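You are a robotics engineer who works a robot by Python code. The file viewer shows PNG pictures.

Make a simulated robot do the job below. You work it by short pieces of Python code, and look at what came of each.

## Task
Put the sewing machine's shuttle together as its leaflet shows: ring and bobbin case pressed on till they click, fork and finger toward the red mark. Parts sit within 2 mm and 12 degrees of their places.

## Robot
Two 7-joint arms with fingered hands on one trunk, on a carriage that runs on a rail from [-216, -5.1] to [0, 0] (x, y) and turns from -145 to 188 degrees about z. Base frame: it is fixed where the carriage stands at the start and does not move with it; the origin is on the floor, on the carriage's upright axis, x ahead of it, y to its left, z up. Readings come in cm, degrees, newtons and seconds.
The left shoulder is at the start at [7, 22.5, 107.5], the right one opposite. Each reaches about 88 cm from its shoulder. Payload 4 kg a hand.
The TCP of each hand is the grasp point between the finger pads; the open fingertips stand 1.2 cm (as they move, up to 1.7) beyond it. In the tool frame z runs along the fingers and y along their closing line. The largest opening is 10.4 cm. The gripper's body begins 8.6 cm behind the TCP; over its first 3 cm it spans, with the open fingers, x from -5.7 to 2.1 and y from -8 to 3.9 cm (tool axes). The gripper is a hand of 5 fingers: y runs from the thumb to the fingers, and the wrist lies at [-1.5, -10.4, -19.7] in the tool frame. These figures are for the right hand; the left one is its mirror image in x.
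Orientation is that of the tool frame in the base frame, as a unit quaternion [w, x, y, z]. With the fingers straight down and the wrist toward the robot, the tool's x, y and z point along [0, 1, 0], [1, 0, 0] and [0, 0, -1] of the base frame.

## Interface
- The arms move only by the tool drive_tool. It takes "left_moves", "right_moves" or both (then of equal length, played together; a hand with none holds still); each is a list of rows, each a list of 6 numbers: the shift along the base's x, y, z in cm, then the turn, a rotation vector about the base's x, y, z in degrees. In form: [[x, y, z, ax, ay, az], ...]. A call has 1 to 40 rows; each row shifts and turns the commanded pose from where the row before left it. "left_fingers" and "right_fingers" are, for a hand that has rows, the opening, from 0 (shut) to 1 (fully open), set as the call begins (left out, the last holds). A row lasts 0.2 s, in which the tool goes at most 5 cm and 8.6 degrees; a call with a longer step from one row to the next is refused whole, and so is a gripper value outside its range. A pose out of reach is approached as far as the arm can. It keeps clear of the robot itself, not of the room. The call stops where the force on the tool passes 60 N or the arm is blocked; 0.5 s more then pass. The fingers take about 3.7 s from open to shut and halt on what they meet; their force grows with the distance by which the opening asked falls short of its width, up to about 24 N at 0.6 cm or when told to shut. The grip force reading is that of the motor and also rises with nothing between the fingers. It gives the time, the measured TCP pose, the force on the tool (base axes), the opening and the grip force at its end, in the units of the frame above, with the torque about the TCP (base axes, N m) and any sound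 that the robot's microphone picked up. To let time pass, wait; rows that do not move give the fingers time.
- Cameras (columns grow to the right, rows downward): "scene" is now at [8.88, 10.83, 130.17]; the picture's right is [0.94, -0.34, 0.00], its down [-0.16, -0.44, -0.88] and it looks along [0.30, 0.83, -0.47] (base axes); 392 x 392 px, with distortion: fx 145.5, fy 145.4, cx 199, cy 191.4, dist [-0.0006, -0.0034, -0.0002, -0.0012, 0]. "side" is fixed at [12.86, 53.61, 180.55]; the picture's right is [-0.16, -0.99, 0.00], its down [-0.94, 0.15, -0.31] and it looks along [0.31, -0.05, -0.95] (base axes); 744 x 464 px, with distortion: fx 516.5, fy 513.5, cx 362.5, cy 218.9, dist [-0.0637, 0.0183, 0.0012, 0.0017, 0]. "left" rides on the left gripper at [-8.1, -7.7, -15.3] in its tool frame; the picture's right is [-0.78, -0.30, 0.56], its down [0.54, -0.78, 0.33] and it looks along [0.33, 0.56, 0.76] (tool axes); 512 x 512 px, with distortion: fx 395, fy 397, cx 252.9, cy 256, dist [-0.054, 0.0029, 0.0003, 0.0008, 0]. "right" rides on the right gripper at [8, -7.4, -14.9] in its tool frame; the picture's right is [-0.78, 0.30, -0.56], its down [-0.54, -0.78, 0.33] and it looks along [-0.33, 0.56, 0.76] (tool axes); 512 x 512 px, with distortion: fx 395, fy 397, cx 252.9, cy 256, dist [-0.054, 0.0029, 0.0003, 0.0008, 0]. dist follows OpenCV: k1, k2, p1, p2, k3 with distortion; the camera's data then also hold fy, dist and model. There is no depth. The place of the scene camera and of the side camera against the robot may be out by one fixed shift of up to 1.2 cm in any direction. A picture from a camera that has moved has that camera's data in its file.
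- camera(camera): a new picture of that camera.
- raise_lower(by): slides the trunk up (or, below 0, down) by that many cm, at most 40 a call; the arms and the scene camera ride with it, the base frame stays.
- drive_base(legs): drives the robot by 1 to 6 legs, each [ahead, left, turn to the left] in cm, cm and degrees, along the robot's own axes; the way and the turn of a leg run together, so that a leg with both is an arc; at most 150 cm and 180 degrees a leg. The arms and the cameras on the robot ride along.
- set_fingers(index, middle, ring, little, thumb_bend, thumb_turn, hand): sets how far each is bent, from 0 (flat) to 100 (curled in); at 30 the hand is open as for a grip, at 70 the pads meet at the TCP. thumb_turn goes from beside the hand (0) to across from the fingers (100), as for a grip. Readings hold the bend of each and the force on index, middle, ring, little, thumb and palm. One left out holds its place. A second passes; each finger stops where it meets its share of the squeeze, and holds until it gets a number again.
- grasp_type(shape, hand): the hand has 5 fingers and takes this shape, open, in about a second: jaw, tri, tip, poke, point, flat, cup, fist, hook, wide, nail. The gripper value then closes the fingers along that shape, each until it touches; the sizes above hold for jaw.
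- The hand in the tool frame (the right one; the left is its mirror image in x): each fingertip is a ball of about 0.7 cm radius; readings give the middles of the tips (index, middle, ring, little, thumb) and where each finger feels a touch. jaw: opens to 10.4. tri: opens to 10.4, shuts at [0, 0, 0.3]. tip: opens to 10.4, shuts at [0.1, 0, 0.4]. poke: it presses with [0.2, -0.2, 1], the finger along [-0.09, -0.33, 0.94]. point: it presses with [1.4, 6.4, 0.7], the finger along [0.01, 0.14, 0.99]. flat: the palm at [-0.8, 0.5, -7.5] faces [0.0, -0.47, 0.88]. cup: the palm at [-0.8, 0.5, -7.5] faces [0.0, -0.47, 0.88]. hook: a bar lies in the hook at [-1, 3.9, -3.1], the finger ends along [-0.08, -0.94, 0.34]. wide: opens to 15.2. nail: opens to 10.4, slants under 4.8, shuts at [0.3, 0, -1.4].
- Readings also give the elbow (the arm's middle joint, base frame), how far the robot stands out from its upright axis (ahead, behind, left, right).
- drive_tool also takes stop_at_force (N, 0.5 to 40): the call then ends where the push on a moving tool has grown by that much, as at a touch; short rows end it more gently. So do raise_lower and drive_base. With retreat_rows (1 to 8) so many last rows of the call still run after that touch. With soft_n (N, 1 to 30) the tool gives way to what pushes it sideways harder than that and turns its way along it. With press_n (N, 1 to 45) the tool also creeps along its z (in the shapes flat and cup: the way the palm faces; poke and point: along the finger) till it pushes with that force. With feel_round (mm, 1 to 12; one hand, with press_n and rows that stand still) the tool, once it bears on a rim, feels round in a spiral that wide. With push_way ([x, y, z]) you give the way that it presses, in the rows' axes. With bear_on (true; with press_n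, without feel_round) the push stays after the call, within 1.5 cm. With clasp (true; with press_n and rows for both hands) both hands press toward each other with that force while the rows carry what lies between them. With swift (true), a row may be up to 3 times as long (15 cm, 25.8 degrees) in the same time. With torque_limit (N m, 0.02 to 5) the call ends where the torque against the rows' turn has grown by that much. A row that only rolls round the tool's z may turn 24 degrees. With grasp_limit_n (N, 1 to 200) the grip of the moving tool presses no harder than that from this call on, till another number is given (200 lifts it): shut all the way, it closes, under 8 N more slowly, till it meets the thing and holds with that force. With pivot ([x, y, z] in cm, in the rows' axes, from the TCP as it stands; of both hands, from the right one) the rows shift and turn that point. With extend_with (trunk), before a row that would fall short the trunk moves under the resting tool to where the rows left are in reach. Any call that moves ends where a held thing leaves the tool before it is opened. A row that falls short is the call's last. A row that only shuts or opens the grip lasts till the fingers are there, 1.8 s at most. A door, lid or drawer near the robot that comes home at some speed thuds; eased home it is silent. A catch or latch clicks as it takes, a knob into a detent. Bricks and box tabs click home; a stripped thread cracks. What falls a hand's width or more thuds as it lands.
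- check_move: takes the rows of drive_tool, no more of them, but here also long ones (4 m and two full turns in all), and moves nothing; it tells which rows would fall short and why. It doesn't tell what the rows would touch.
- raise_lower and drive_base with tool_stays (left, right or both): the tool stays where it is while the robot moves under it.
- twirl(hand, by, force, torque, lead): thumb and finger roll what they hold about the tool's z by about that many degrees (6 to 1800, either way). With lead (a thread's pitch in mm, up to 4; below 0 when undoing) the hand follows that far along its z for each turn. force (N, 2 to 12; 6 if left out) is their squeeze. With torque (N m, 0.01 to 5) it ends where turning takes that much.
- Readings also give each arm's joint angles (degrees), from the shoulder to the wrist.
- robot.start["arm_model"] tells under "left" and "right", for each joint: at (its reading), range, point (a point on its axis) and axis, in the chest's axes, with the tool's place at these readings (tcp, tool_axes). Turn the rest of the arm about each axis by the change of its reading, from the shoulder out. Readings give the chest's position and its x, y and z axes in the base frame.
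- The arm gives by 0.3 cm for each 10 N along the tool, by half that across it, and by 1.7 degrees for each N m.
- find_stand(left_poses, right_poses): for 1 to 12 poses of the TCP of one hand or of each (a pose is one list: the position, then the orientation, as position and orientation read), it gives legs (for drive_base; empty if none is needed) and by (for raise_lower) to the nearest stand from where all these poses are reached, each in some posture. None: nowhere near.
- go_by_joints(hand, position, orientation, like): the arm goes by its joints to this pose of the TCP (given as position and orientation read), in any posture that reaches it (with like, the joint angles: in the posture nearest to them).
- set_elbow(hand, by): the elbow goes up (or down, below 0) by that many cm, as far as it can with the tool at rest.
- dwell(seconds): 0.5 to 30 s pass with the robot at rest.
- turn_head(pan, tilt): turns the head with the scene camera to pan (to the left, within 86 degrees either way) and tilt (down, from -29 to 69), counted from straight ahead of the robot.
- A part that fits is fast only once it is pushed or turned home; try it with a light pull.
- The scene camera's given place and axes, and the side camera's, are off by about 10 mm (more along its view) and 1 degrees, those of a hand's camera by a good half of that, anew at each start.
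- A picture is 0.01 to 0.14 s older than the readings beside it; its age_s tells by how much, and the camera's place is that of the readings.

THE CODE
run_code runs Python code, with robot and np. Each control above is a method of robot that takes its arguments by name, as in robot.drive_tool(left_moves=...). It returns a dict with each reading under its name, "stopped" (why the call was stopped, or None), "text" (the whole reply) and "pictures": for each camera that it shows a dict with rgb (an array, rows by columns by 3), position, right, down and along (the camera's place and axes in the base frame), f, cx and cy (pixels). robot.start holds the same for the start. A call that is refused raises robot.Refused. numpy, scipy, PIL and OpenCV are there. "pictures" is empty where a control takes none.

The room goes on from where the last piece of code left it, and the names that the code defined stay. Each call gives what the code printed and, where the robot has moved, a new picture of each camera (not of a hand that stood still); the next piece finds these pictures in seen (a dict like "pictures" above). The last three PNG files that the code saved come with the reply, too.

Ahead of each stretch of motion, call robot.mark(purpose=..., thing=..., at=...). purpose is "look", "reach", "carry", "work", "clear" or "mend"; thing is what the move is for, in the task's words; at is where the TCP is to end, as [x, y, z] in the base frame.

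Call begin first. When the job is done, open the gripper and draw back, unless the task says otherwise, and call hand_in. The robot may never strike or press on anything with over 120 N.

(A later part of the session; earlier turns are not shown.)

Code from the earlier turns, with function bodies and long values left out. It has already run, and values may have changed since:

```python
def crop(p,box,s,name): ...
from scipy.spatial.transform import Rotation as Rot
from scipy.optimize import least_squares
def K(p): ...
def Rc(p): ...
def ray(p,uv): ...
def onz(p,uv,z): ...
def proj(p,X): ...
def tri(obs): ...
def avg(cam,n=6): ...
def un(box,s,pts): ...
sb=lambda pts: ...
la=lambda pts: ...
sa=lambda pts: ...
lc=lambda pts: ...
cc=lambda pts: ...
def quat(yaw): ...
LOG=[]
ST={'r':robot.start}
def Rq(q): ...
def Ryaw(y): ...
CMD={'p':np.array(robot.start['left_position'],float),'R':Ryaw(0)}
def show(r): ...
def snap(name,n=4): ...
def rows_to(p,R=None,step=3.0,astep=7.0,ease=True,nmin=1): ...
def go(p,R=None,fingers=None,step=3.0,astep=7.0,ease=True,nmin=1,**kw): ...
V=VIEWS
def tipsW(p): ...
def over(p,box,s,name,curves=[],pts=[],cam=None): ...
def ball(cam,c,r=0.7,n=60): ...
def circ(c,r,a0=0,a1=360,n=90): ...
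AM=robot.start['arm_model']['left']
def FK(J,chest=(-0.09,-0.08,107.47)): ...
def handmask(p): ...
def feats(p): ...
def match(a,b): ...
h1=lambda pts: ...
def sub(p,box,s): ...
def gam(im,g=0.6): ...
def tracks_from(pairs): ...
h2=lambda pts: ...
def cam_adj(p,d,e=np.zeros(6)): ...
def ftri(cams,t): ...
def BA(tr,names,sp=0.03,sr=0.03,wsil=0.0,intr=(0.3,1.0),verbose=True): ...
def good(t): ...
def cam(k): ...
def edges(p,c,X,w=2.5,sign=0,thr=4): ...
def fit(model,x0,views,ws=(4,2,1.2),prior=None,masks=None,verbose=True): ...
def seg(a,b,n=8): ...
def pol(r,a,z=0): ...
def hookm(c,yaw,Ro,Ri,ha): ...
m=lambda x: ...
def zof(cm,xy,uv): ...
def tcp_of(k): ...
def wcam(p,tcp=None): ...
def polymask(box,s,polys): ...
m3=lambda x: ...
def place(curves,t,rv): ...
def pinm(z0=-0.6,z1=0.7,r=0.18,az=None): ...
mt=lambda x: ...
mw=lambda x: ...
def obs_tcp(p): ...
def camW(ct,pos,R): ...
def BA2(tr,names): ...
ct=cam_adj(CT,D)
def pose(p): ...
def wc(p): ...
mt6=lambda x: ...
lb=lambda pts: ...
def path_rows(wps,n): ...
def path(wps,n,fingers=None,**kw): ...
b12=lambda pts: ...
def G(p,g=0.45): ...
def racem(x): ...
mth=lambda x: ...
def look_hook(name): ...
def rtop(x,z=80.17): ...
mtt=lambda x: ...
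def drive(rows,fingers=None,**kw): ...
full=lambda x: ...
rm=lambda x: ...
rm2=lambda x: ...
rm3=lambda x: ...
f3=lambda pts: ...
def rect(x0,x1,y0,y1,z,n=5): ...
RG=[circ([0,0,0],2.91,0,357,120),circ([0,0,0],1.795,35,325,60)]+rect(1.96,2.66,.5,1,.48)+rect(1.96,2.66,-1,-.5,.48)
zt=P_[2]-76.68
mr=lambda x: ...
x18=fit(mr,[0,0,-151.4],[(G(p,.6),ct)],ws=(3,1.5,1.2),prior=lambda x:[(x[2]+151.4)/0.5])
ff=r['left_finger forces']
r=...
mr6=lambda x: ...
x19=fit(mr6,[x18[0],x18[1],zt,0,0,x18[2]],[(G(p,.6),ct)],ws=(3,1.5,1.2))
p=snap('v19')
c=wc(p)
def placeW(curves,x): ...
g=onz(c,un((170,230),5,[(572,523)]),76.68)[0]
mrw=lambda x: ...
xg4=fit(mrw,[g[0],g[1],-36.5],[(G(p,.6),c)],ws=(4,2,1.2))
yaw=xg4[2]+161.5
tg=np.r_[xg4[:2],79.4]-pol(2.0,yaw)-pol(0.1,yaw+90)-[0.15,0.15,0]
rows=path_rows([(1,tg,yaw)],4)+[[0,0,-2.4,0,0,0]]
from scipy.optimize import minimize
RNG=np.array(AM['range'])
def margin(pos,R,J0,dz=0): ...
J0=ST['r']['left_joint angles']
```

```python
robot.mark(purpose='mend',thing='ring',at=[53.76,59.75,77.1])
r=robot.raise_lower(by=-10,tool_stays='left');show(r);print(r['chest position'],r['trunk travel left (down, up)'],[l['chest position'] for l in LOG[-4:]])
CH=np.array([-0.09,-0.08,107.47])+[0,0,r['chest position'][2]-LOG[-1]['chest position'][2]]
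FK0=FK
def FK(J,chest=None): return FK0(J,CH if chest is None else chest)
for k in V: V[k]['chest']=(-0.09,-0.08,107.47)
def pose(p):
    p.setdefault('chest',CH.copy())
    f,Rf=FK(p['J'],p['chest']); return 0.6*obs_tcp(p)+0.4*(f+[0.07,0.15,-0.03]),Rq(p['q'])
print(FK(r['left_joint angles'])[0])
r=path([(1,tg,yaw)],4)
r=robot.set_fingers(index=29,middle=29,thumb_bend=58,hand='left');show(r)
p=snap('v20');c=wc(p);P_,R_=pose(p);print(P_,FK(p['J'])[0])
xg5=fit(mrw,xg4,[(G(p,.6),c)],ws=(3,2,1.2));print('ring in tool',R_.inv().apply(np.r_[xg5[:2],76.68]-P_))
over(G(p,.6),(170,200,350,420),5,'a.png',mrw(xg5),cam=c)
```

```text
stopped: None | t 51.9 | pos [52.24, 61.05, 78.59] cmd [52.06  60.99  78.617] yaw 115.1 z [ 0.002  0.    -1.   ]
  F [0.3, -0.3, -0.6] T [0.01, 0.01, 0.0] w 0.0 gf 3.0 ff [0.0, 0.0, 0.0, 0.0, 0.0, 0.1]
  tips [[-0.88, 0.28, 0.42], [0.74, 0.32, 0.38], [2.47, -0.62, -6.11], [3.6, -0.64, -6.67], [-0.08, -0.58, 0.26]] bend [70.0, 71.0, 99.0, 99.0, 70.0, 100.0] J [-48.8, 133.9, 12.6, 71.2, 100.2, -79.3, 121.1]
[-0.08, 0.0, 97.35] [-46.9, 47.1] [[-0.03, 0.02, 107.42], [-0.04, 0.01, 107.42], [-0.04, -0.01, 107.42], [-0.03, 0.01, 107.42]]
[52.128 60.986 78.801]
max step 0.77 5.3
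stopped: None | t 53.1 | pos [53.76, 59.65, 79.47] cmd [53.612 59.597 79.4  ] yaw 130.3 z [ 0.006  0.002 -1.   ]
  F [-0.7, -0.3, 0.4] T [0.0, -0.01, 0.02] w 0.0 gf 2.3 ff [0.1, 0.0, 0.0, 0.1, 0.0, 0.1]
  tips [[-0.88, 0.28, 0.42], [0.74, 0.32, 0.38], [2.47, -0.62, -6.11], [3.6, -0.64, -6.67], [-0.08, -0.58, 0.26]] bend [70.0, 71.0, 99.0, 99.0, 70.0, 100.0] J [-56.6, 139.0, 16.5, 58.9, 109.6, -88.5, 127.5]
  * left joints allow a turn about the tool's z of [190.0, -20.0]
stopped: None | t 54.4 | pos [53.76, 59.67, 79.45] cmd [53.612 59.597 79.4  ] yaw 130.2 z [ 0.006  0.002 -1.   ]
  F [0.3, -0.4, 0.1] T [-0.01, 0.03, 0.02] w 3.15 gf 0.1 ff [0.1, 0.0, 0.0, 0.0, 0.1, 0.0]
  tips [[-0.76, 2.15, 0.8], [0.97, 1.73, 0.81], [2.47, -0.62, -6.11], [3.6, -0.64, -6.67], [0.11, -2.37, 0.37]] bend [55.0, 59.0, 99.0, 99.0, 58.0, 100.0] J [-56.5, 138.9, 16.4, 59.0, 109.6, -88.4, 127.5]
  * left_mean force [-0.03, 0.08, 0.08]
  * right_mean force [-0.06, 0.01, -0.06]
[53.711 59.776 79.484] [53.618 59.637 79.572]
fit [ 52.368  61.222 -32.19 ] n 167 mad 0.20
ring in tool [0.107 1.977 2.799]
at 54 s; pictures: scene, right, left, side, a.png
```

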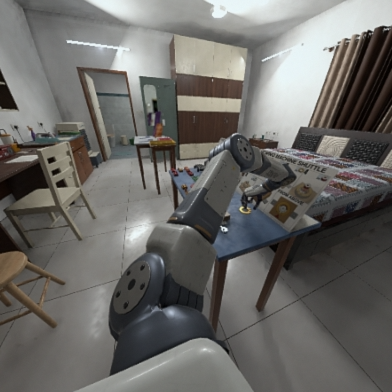

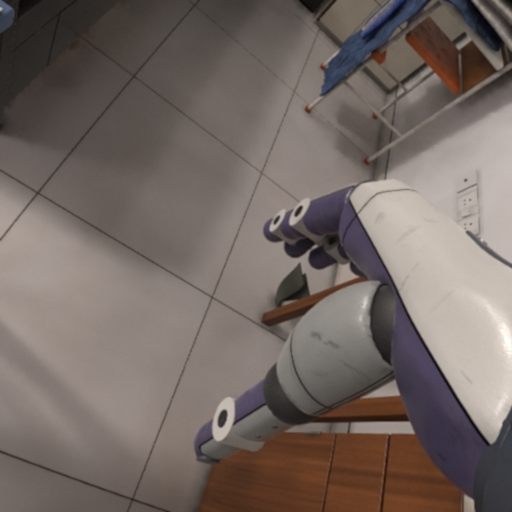

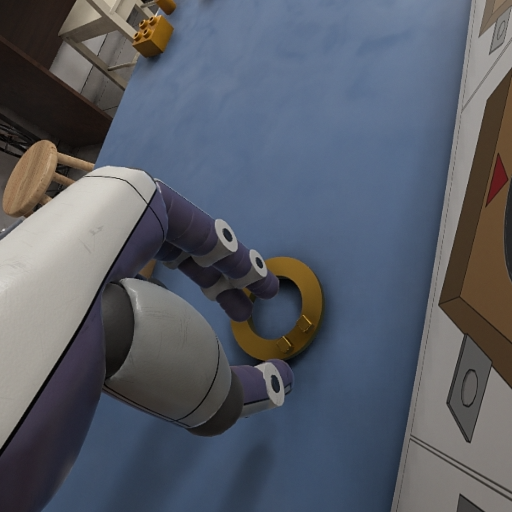

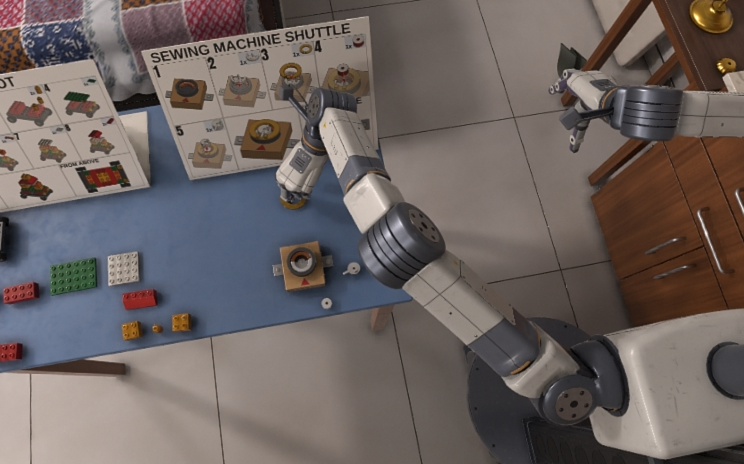

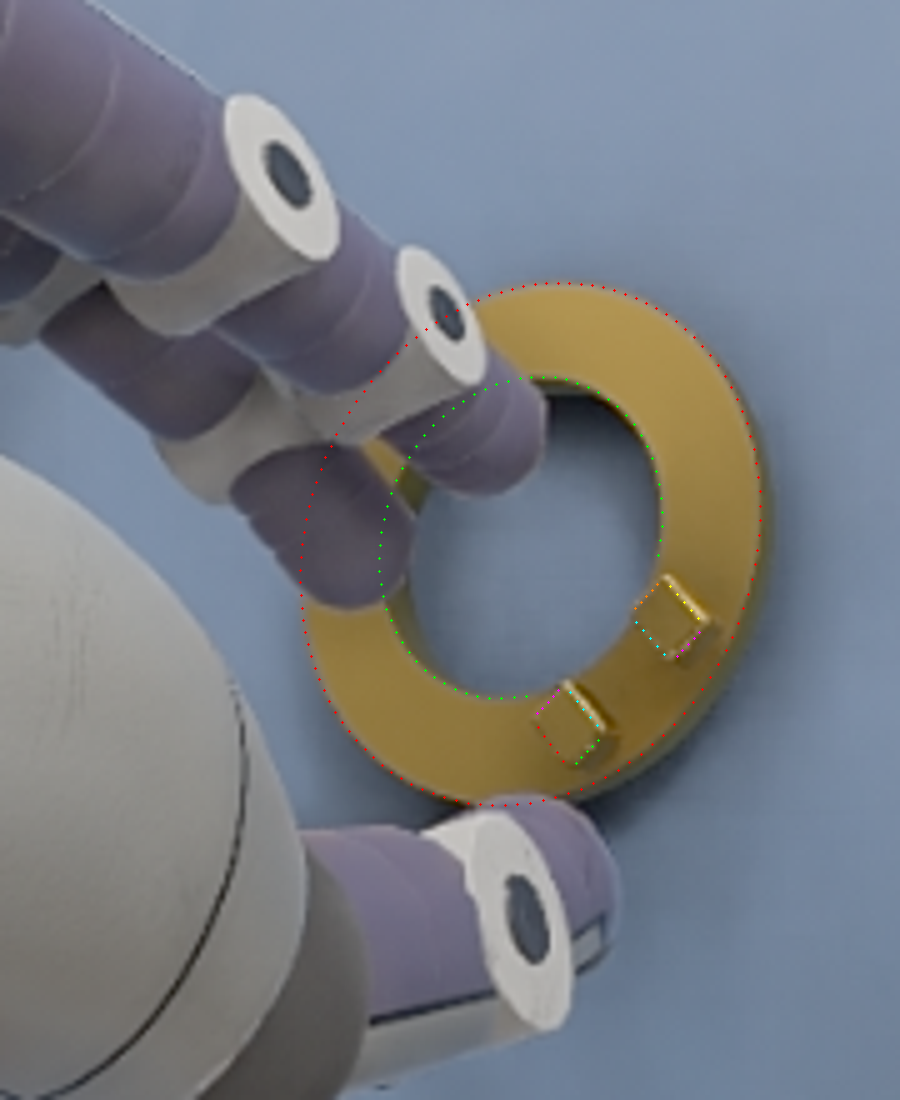

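```python
print(r['text'][-600:])
r=robot.set_fingers(index=29,middle=29,hand='left');show(r)
p=snap('v21')
crop(G(p,.6),(170,200,350,420),5,'a.png')
```

```text
0.1
right_shape: jaw
right_bend: [30.0, 30.0, 30.0, 30.0, 30.0, 97.0]
right_finger forces: [0.0, 0.1, 0.0, 0.0, 0.0, 0.0]
right_fingertips: [[0.53, 5.79, 0.31], [-1.09, 5.89, 0.41], [-2.81, 5.93, 0.0], [-4.29, 5.66, -1.92], [0.02, -5.93, 0.22]]
right_joint angles: [120.4, 4.1, -86.1, 86.2, -96.8, 93.0, -98.2]
right_elbow: [36.37, -23.06, 114.9]
trunk travel left (down, up): [-46.9, 47.1]
robot x, y, heading: [-0.0, -0.23, -0.2]
stands out: [64.3, 238.3, 64.0, 29.0]
chest position: [-0.1, -0.01, 97.38]
chest axes: [[1.0, 0.0, 0.0], [0.0, 1.0, 0.0], [0.0, 0.0, 1.0]]
head pan, tilt: [70.2, 28.0]
stopped: None | t 55.8 | pos [53.77, 59.67, 79.45] cmd [53.612 59.597 79.4  ] yaw 130.2 z [ 0.006  0.002 -1.   ]
  F [-0.1, -0.7, 0.3] T [0.0, 0.02, -0.03] w 3.41 gf 0.1 ff [0.0, 0.0, 0.1, 0.1, 0.0, 0.1]
  tips [[-0.53, 2.36, 0.73], [0.96, 3.52, 0.72], [2.47, -0.62, -6.11], [3.6, -0.64, -6.67], [0.18, -2.43, 0.24]] bend [51.0, 46.0, 99.0, 99.0, 55.0, 100.0] J [-56.5, 138.9, 16.4, 59.0, 109.6, -88.4, 127.5]
  * left_mean force [0.0, 0.06, 0.05]
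  * right_mean force [0.06, 0.02, 0.1]
at 56 s; pictures: scene, side, a.png
```

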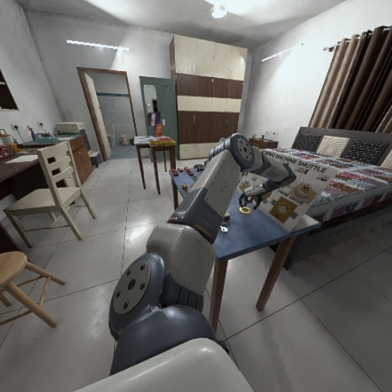

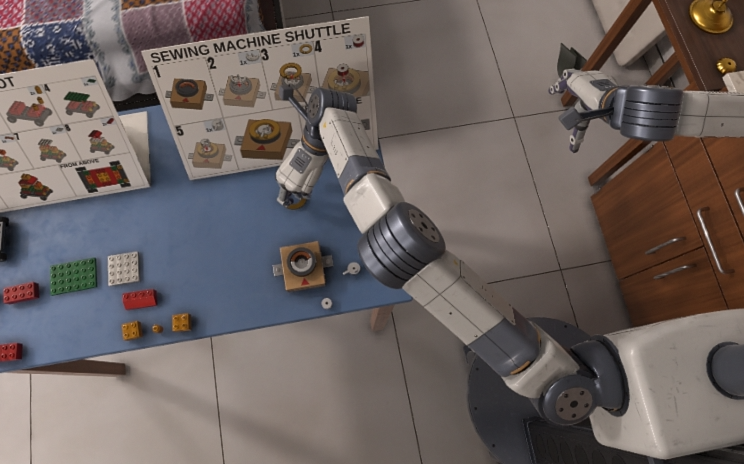

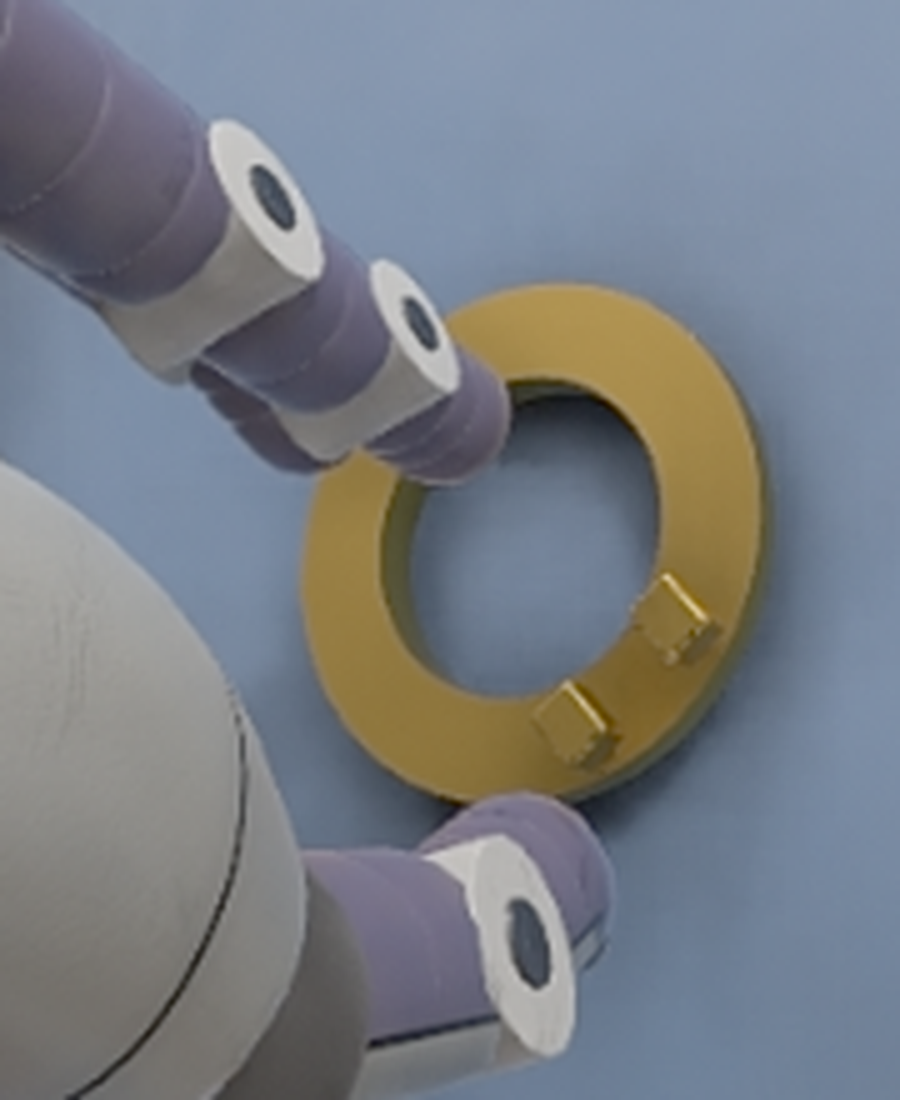

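```python
def onx(c,uv,x):
    d=ray(c,uv)[0];return c['position']+d*(x-c['position'][0])/d[0]
for k,t,uv in [('v0t',0,(227.5,221.8)),('v1',0,(233.8,242.5)),('v7',0,(240,221.5)),('v18',0,(242.5,222.5)),('v9',0,(252.5,247)),('v10',0,(261,265)),('v20',0,(258.5,262.5)),('v21',0,(253.5,263.5)),('v0t',4,(296.5,438)),('v18',4,(289,422)),('v1',4,(283,405.5)),('v9',4,(278,386.5)),('v10',4,(273,372)),('v21',4,(275,389))]:
    tip=V[k]['tips'][t];j=onx(ct,uv,tip[0]-(0.8 if t==0 else 0.95));d=tip-j
    print(k,t,tip,'joint',j,'len %.2f slant %.0f'%(np.hypot(d[1],d[2]),np.degrees(np.arctan2(-d[1] if t==0 else d[1],d[2]))))
```

```text
v0t 0 [0.05 5.85 0.31] joint [-0.75   5.656 -0.807] len 1.13 slant -10
v1 0 [-0.03  3.24  0.38] joint [-0.83   4.038 -1.091] len 1.67 slant 28
v7 0 [-0.85  5.55  0.41] joint [-1.65   4.688 -1.341] len 1.95 slant -26
v18 0 [-0.9   4.25  0.42] joint [-1.7    4.655 -1.21 ] len 1.68 slant 14
v9 0 [-0.82  2.41  0.39] joint [-1.62   3.254 -0.952] len 1.59 slant 32
v10 0 [-0.94  1.3   0.4 ] joint [-1.74   2.039 -1.066] len 1.64 slant 27
v20 0 [-0.76  2.15  0.8 ] joint [-1.56   2.412 -0.806] len 1.63 slant 9
v21 0 [-0.53  2.36  0.73] joint [-1.33   2.48  -0.872] len 1.61 slant 4
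v0t 4 [ 0.   -5.88  0.12] joint [-0.95  -5.397 -1.861] len 2.04 slant -14
v18 4 [ 0.01 -4.4   0.36] joint [-0.94  -4.832 -1.986] len 2.39 slant 10
v1 4 [ 0.04 -3.4   0.27] joint [-0.91  -4.218 -1.95 ] len 2.37 slant 20
v9 4 [ 0.06 -2.5   0.31] joint [-0.89  -3.469 -1.787] len 2.31 slant 25
v10 4 [ 0.06 -1.88  0.32] joint [-0.89  -2.883 -1.786] len 2.33 slant 25
v21 4 [ 0.18 -2.43  0.24] joint [-0.77  -3.52  -1.854] len 2.36 slant 27
at 56 s; pictures: none, as the robot has not moved
```

```python
r=robot.dwell(seconds=1.0);show(r)
p=snap('v22')
crop(G(p,.6),(120,170,350,420),4,'a.png')
```

```text
stopped: None | t 56.8 | pos [53.77, 59.67, 79.45] cmd [53.612 59.597 79.4  ] yaw 130.2 z [ 0.006  0.002 -1.   ]
  F [0.2, 0.7, 0.4] T [0.0, -0.03, 0.01] w 3.44 gf 0.0 ff [0.1, 0.0, 0.0, 0.1, 0.0, 0.0]
  tips [[-0.53, 2.36, 0.73], [1.12, 5.15, 0.74], [2.47, -0.62, -6.11], [3.6, -0.64, -6.67], [0.09, -2.56, 0.24]] bend [51.0, 36.0, 99.0, 99.0, 56.0, 100.0] J [-56.5, 138.9, 16.4, 59.0, 109.6, -88.4, 127.5]
  * left_mean force [0.02, -0.23, -0.11]
  * right_mean force [0.0, -0.05, -0.28]
at 57 s; pictures: scene, side, a.png
```

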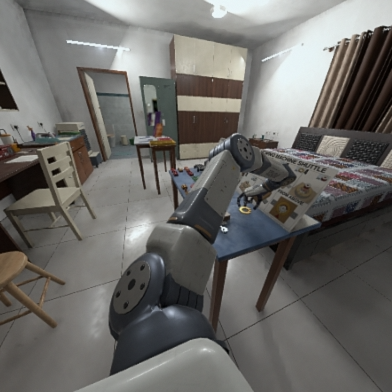

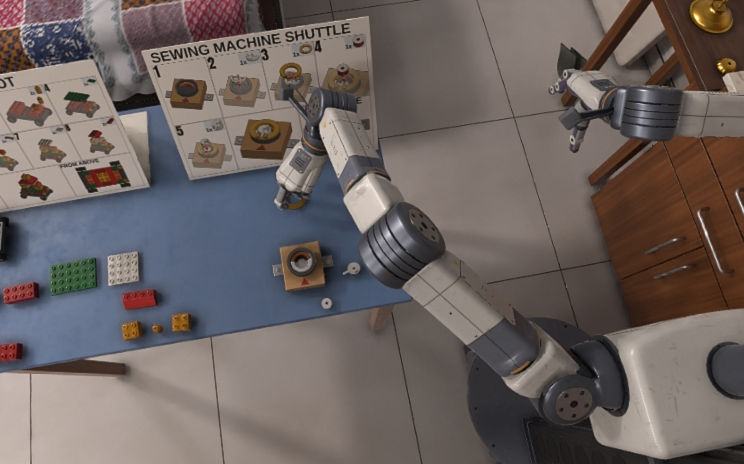

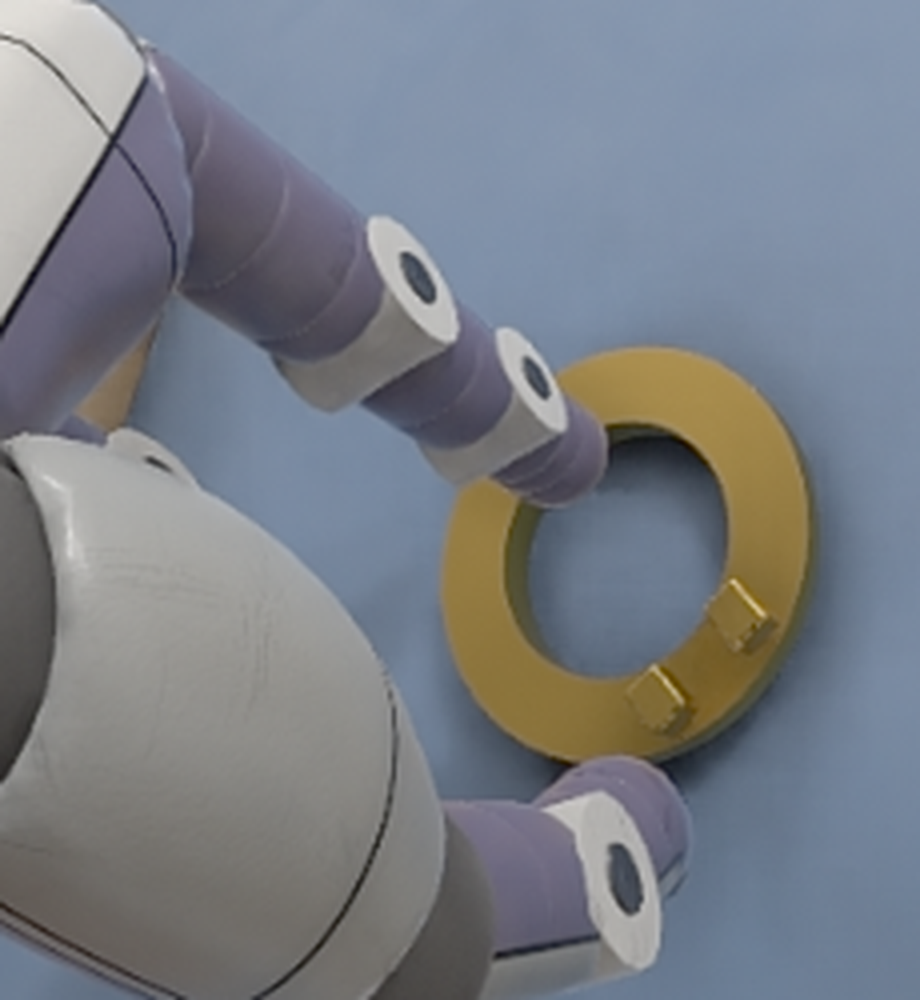

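```python
r=robot.set_fingers(index=35,middle=35,hand='left');show(r)
r=path([(1,CMD['p']+pol(0.6,130)+[0,0,-0.5],130)],5)
p=snap('v23');c=wc(p);P_,R_=pose(p);print(P_)
xg5=fit(mrw,xg4,[(G(p,.6),c)],ws=(3,2,1.2));print('ring in tool',R_.inv().apply(np.r_[xg5[:2],76.68]-P_))
over(G(p,.6),(150,180,350,420),4.5,'a.png',mrw(xg5),cam=c)
```

```text
stopped: None | t 57.9 | pos [53.77, 59.67, 79.45] cmd [53.612 59.597 79.4  ] yaw 130.2 z [ 0.006  0.002 -1.   ]
  F [-0.3, -0.1, -0.3] T [0.01, 0.02, -0.01] w 3.44 gf 0.1 ff [0.1, 0.0, 0.1, 0.1, 0.0, 0.0]
  tips [[-0.53, 2.36, 0.73], [1.05, 5.22, 0.32], [2.47, -0.62, -6.11], [3.6, -0.64, -6.67], [0.18, -2.53, 0.25]] bend [51.0, 35.0, 99.0, 99.0, 56.0, 100.0] J [-56.5, 138.9, 16.4, 59.0, 109.6, -88.4, 127.5]
  * left_mean force [0.01, 0.03, 0.19]
  * right_mean force [-0.08, 0.09, -0.02]
max step 0.23 0.1
stopped: None | t 59.3 | pos [53.43, 60.13, 79.04] cmd [53.226 60.056 78.9  ] yaw 129.8 z [ 0.004 -0.001 -1.   ]
  F [0.2, -0.8, 0.9] T [-0.01, 0.0, -0.02] w 3.44 gf 0.1 ff [0.0, 0.1, 0.0, 0.0, 0.1, 0.0]
  tips [[-0.53, 2.36, 0.73], [1.05, 5.22, 0.32], [2.47, -0.62, -6.11], [3.6, -0.64, -6.67], [0.18, -2.53, 0.25]] bend [51.0, 36.0, 99.0, 99.0, 56.0, 100.0] J [-56.4, 138.2, 16.1, 59.7, 109.0, -87.5, 127.4]
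  * left joints allow a turn about the tool's z of [190.0, -20.0]
[53.389 60.211 79.044]
fit [ 52.351  61.244 -31.412] n 191 mad 0.20
ring in tool [0.144 1.466 2.358]
at 59 s; pictures: scene, left, side, a.png
```

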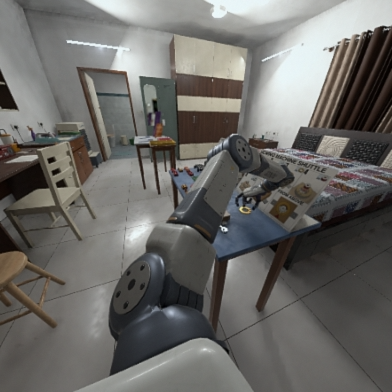

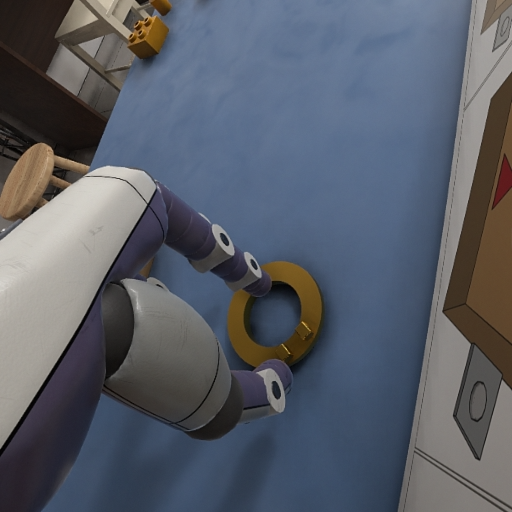

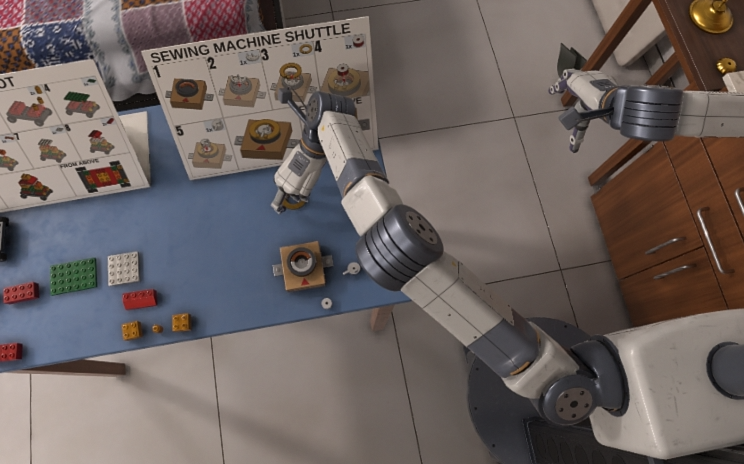

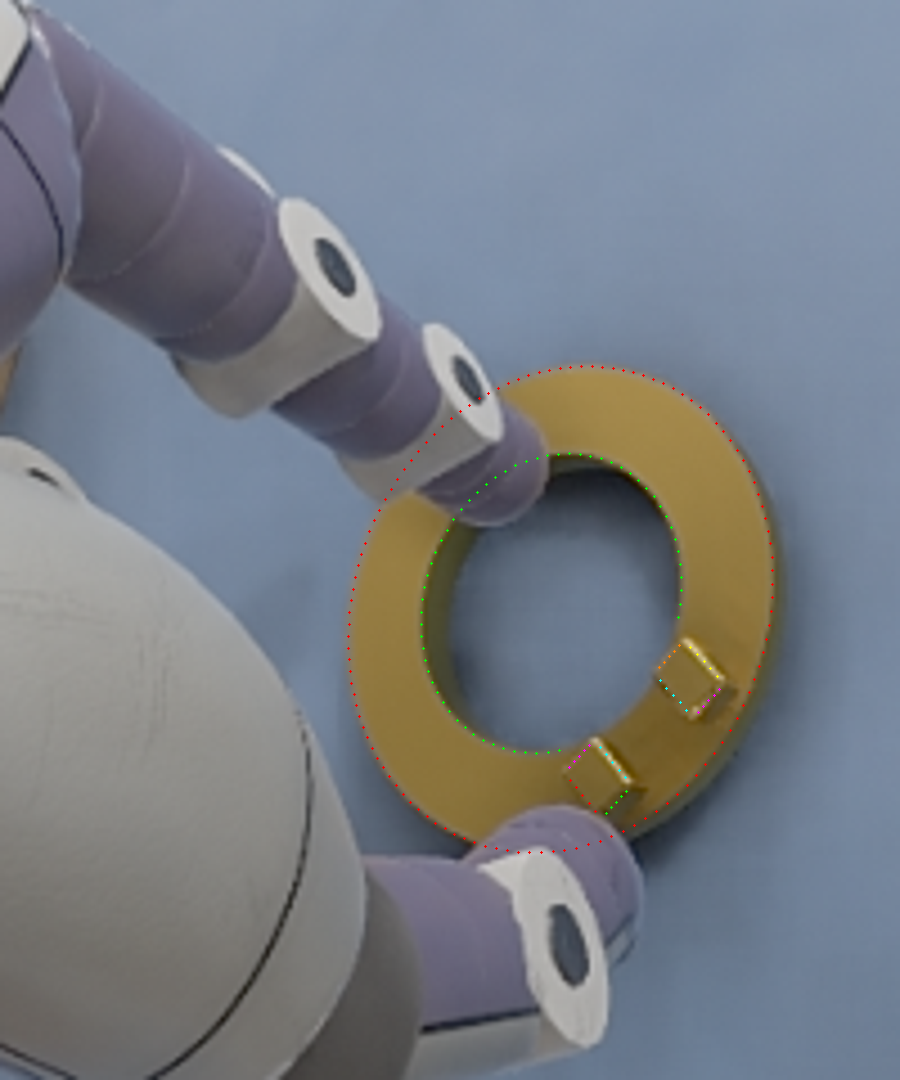

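```python
r=drive([[0,0,0]]*3,fingers=0.82)
r=robot.set_fingers(thumb_bend=55,hand='left');show(r)
r=drive([[0,0,-0.15],[0,0,-0.25],[0,0,-0.15]])
p=snap('v24');c=wc(p);P_,R_=pose(p);print(P_)
xg5=fit(mrw,xg4,[(G(p,.6),c)],ws=(3,2,1.2));print('ring in tool',R_.inv().apply(np.r_[xg5[:2],76.68]-P_))
over(G(p,.6),(150,180,350,420),4.5,'a.png',mrw(xg5),cam=c)
```

```text
stopped: None | t 60.5 | pos [53.43, 60.12, 79.05] cmd [53.226 60.056 78.9  ] yaw 129.8 z [ 0.004 -0.001 -1.   ]
  F [0.1, 0.4, 0.2] T [-0.03, 0.0, 0.02] w 8.58 gf 0.1 ff [0.0, 0.0, 0.1, 0.0, 0.0, 0.1]
  tips [[-0.91, 5.03, 0.31], [0.91, 5.07, 0.37], [2.52, -0.7, -5.46], [3.72, -0.78, -6.13], [-0.04, -5.13, 0.35]] bend [37.0, 37.0, 95.0, 96.0, 37.0, 98.0] J [-56.4, 138.3, 16.1, 59.7, 109.0, -87.6, 127.4]
  * left_mean force [-0.07, 0.08, 0.03]
  * right_mean force [0.2, 0.1, 0.3]
  * left joints allow a turn about the tool's z of [190.0, -20.0]
stopped: None | t 61.7 | pos [53.43, 60.12, 79.05] cmd [53.226 60.056 78.9  ] yaw 129.8 z [ 0.004 -0.001 -1.   ]
  F [-0.6, -0.3, 0.6] T [0.01, 0.01, 0.02] w 6.54 gf 0.2 ff [0.0, 0.0, 0.0, 0.1, 0.0, 0.0]
  tips [[-0.91, 5.03, 0.31], [0.91, 5.07, 0.37], [2.52, -0.7, -5.46], [3.72, -0.78, -6.13], [-0.35, -3.03, 0.37]] bend [37.0, 37.0, 95.0, 96.0, 45.0, 98.0] J [-56.4, 138.3, 16.1, 59.7, 109.0, -87.6, 127.4]
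  * left_mean force [0.07, 0.02, -0.02]
  * right_mean force [0.05, -0.16, 0.16]
stopped: None | t 62.7 | pos [53.52, 60.02, 78.46] cmd [53.226 60.056 78.35 ] yaw 129.8 z [ 0.004 -0.001 -1.   ]
  F [0.3, -0.7, -0.2] T [0.01, 0.01, 0.0] w 6.27 gf 0.0 ff [0.0, 0.1, 0.1, 0.1, 0.0, 0.1]
  tips [[-0.91, 5.03, 0.31], [0.91, 5.07, 0.37], [2.52, -0.7, -5.46], [3.72, -0.78, -6.13], [-0.28, -2.74, 0.34]] bend [37.0, 37.0, 95.0, 96.0, 49.0, 99.0] J [-57.0, 138.2, 16.2, 59.7, 109.0, -87.0, 127.7]
  * left joints allow a turn about the tool's z of [190.0, -20.0]
[53.46  60.144 78.476]
fit [ 52.409  61.184 -32.079] n 198 mad 0.11
ring in tool [0.148 1.477 1.791]
at 63 s; pictures: scene, left, side, a.png
```

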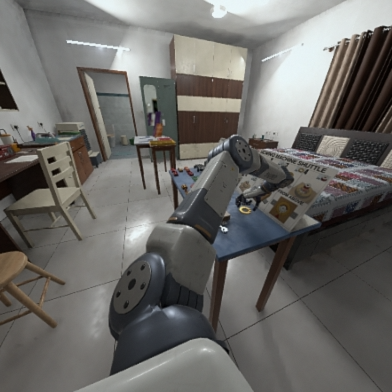

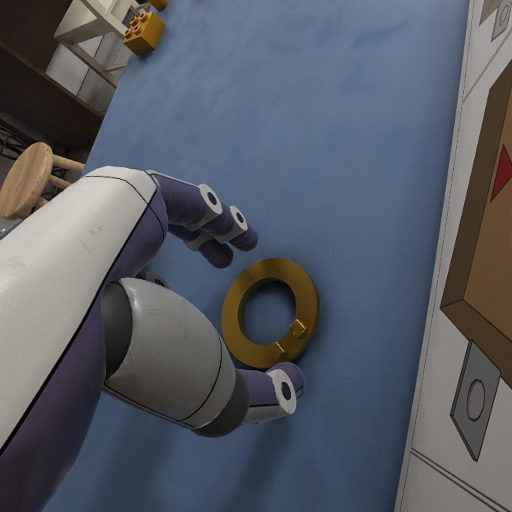

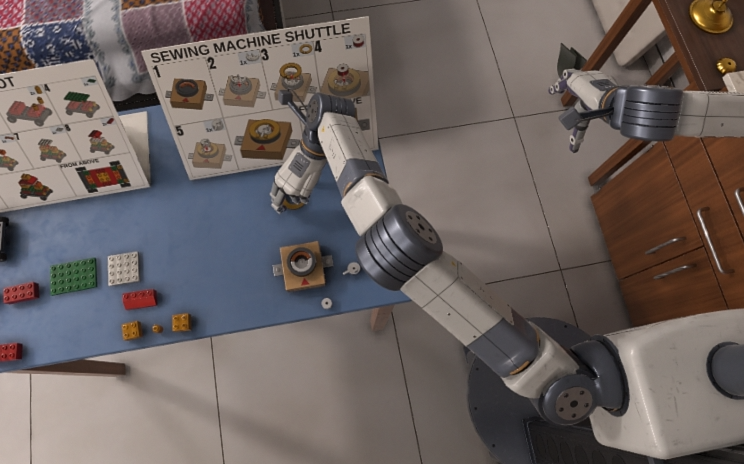

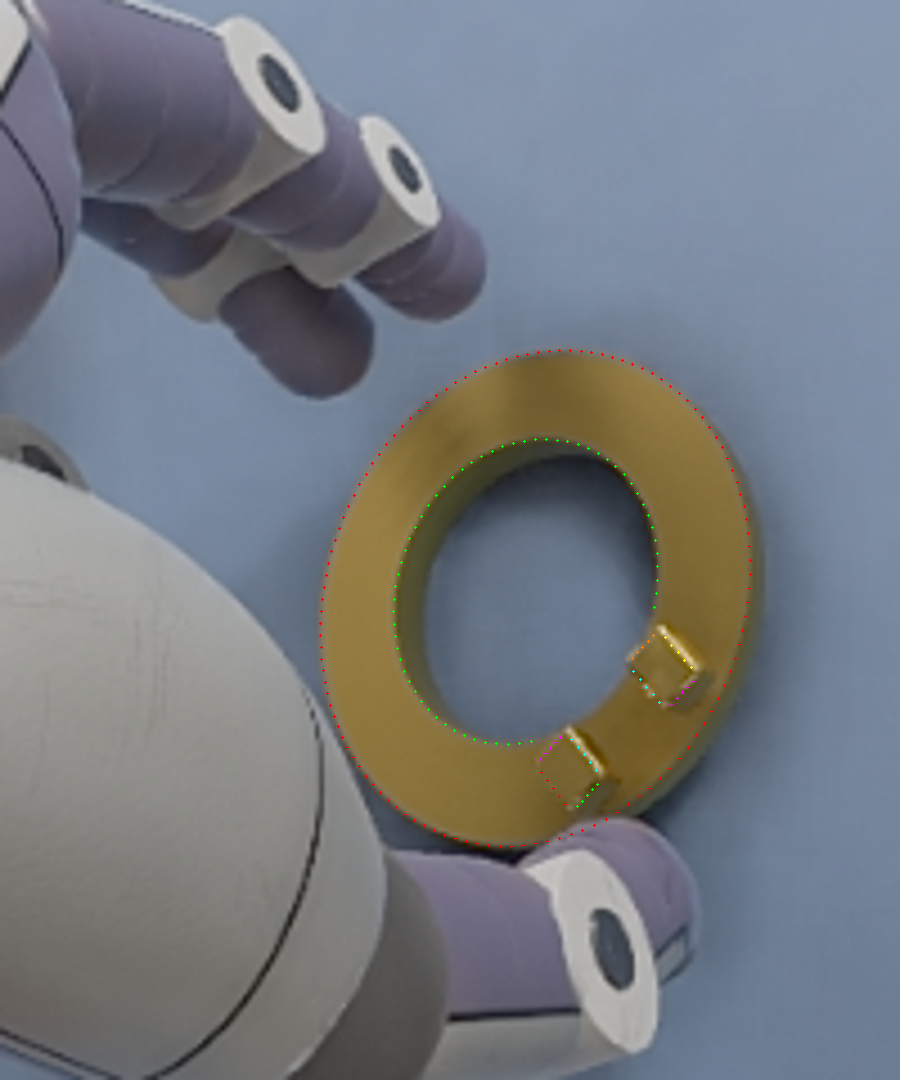

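```python
Rg=Rot.from_rotvec(np.radians(3.2)*pol(1,123.5+90))*Ryaw(123.5)
off=P_-CMD['p'];print(off)
ringW=np.r_[xg5[:2],76.68]
tg=ringW-Rg.apply([0.0,1.38,0.53])-off   # at the grasp
print(tg)
rows,_,_=rows_to(tg+[0,0,0.9],Rg,ease=False,nmin=3)
r=drive(rows+[[0,0,-0.3],[0,0,-0.25],[0,0,-0.12]]+[[0,0,-0.06]]*10,stop_at_force=2.5)
p=snap('v25');c=wc(p);P_,R_=pose(p);print(P_)
xg6=fit(mrw,xg5,[(G(p,.6),c)],ws=(3,2,1.2));print('ring in tool',R_.inv().apply(np.r_[xg6[:2],76.68]-P_), 'tips',P_+R_.apply(p['tips'][[0,1,4]]))
over(G(p,.6),(150,180,350,420),4.5,'a.png',mrw(xg6),cam=c)
```

```text
[0.234 0.088 0.126]
[52.919 59.972 77.16 ]
stopped: stopped in row 10 (left hand): the force on the tool changed by as much as was asked; the commanded pose now lies on the row's line, as far along as the tool got | t 65.1 | pos [53.1, 59.97, 77.47] cmd [52.919 59.972 77.33 ] yaw 123.4 z [ 0.037 -0.045 -0.998]
  F [0.1, 0.2, 0.2] T [-0.01, 0.04, 0.01] w 6.29 gf 0.3 ff [0.0, 0.7, 0.1, 0.1, 0.0, 0.0]
  tips [[-0.91, 5.03, 0.31], [0.91, 5.07, 0.37], [2.52, -0.7, -5.46], [3.72, -0.78, -6.13], [-0.28, -2.74, 0.34]] bend [37.0, 37.0, 95.0, 96.0, 49.0, 99.0] J [-53.7, 134.8, 15.9, 65.7, 105.9, -81.9, 125.2]
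  * left_touch [None, [1.29, 5.19, 1.18], None, None, None]
  * left joints allow a turn about the tool's z of [180.0, -30.0]
  * stopped in row 10 (left hand) the force on the tool changed by as much as was asked; the commanded pose now lies on the row's line, as far along as the tool got
[53.045 60.08  77.502]
fit [ 52.342  61.188 -30.474] n 203 mad 0.11
ring in tool [-0.018  1.358  0.744] tips [[51.054 64.76  76.905]
 [49.514 63.788 76.833]
 [54.796 57.934 77.323]]
at 65 s; pictures: scene, left, side, a.png
```

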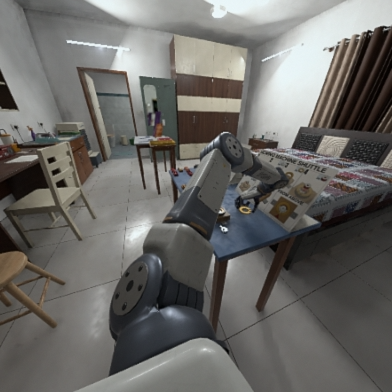

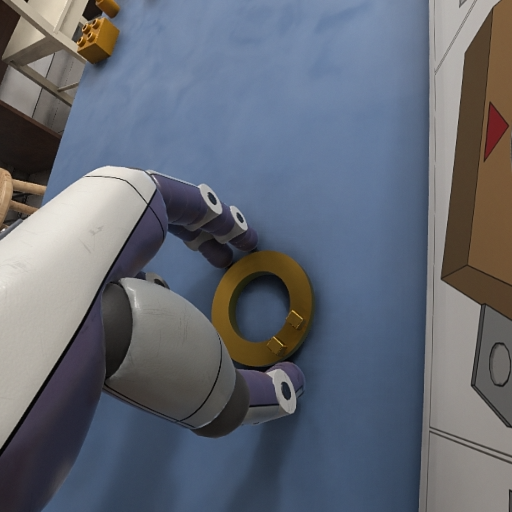

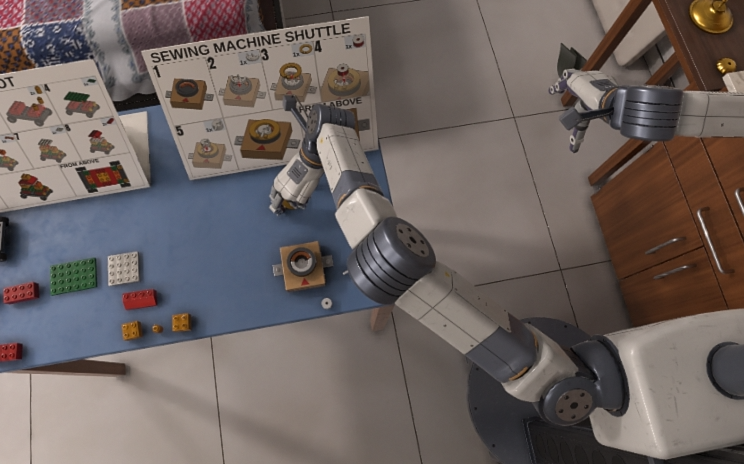

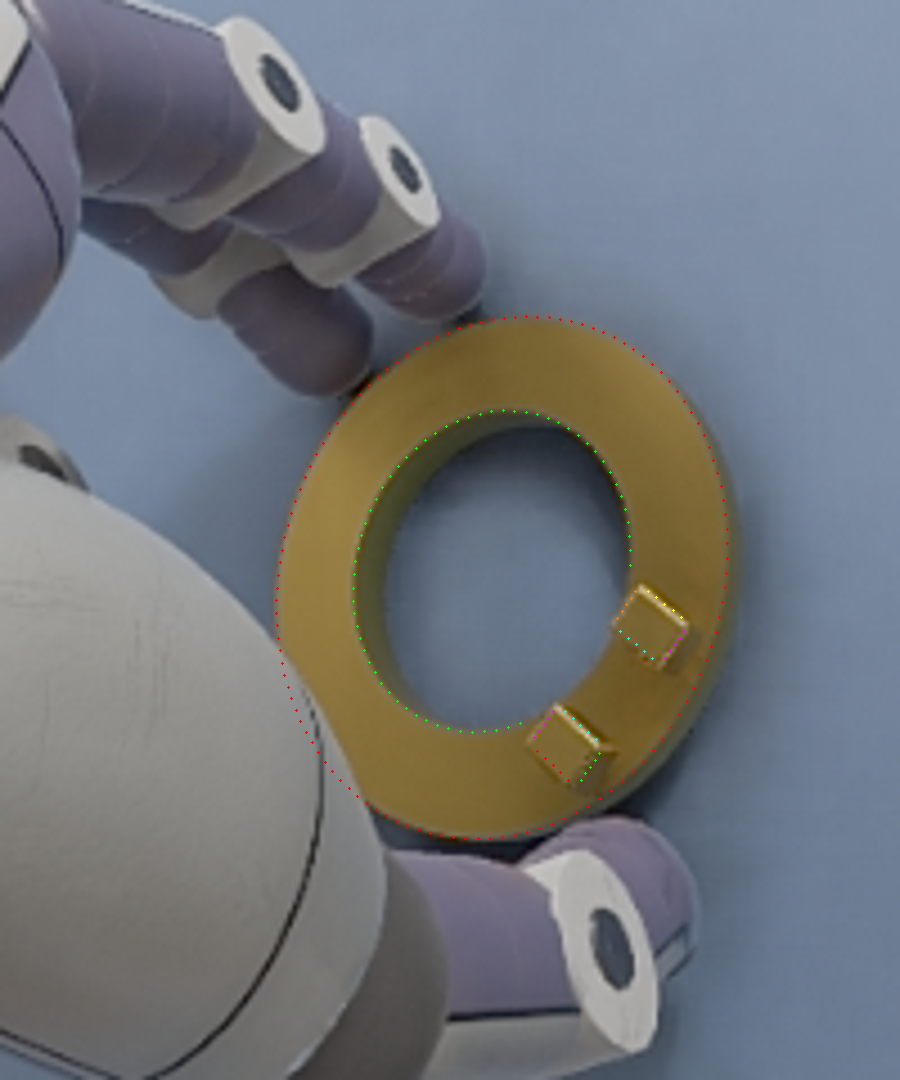

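```python
T=R_.apply(p['tips'][[0,1,4]]); piv=R_.apply([0,5.05,0.34])
def f(x):
    Rr=Rot.from_rotvec(np.radians([x[0],x[1],0])); return (P_+piv+Rr.apply(T-piv))[:,2]+x[2]-[76.72,76.83,77.04]
x=least_squares(f,[0,0,0]).x; Rr=Rot.from_rotvec(np.radians([x[0],x[1],0])); dp=piv-Rr.apply(piv)+[0,0,x[2]]
print(x,dp)
dp=dp-pol(0.1,123.5)+[0,0,0.1]
rows=[list(dp/2)+[x[0]/2,x[1]/2,0]]*2+[[0,0,-0.05,0,0,0]]*8
t=robot.check_move(left_moves=rows)['text'];print(t);assert 'every row is in reach' in t
r=drive(rows,stop_at_force=2.5)
p=snap('v26');c=wc(p);P_,R_=pose(p);print(P_)
xg6=fit(mrw,xg5,[(G(p,.6),c)],ws=(3,2,1.2));print('ring in tool',R_.inv().apply(np.r_[xg6[:2],76.68]-P_), 'tips',P_+R_.apply(p['tips'][[0,1,4]]))
print('tips in ring frame',Rot.from_euler('z',-xg6[2],degrees=True).apply(P_+R_.apply(p['tips'][[0,1,4]])-np.r_[xg6[:2],76.68]))
over(G(p,.6),(150,180,350,420),4.5,'a.png',mrw(xg6),cam=c)
```

```text
[-2.168  5.417 -0.094] [ 0.055  0.022 -0.2  ]
every row is in reach
left fingertips at the last pose, as now bent (base frame): [[51.2, 64.6, 76.3], [49.7, 63.6, 76.4], [51.8, 58.5, 82.7], [50.9, 57.8, 83.5], [55.0, 57.8, 76.7]]
stopped: stopped in row 7 (left hand): the force on the tool changed by as much as was asked; the commanded pose now lies on the row's line, as far along as the tool got | t 66.9 | pos [53.16, 60.14, 77.36] cmd [53.029 59.91  77.258] yaw 123.7 z [-0.058 -0.084 -0.995]
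  F [0.6, 0.4, 1.5] T [0.06, 0.03, -0.03] w 6.32 gf 0.7 ff [0.8, 0.1, 0.0, 0.0, 0.1, 0.0]
  tips [[-0.91, 5.03, 0.31], [0.91, 5.07, 0.37], [2.52, -0.7, -5.46], [3.72, -0.78, -6.13], [-0.28, -2.74, 0.34]] bend [37.0, 37.0, 95.0, 96.0, 49.0, 99.0] J [-59.1, 137.2, 18.0, 57.3, 109.7, -87.0, 117.8]
  * left_touch [[-1.24, 5.52, 1.11], None, None, None, None]
  * left joints allow a turn about the tool's z of [170.0, -10.0]
  * stopped in row 7 (left hand) the force on the tool changed by as much as was asked; the commanded pose now lies on the row's line, as far along as the tool got
[53.185 60.11  77.404]
fit [ 52.349  61.253 -30.5  ] n 202 mad 0.11
ring in tool [-0.003  1.442  0.672] tips [[51.13  64.764 76.818]
 [49.595 63.791 76.929]
 [54.919 57.959 77.143]]
tips in ring frame [[-2.832  2.407  0.138]
 [-3.661  0.789  0.249]
 [ 3.887 -1.534  0.463]]
at 67 s; pictures: scene, left, side, a.png
```

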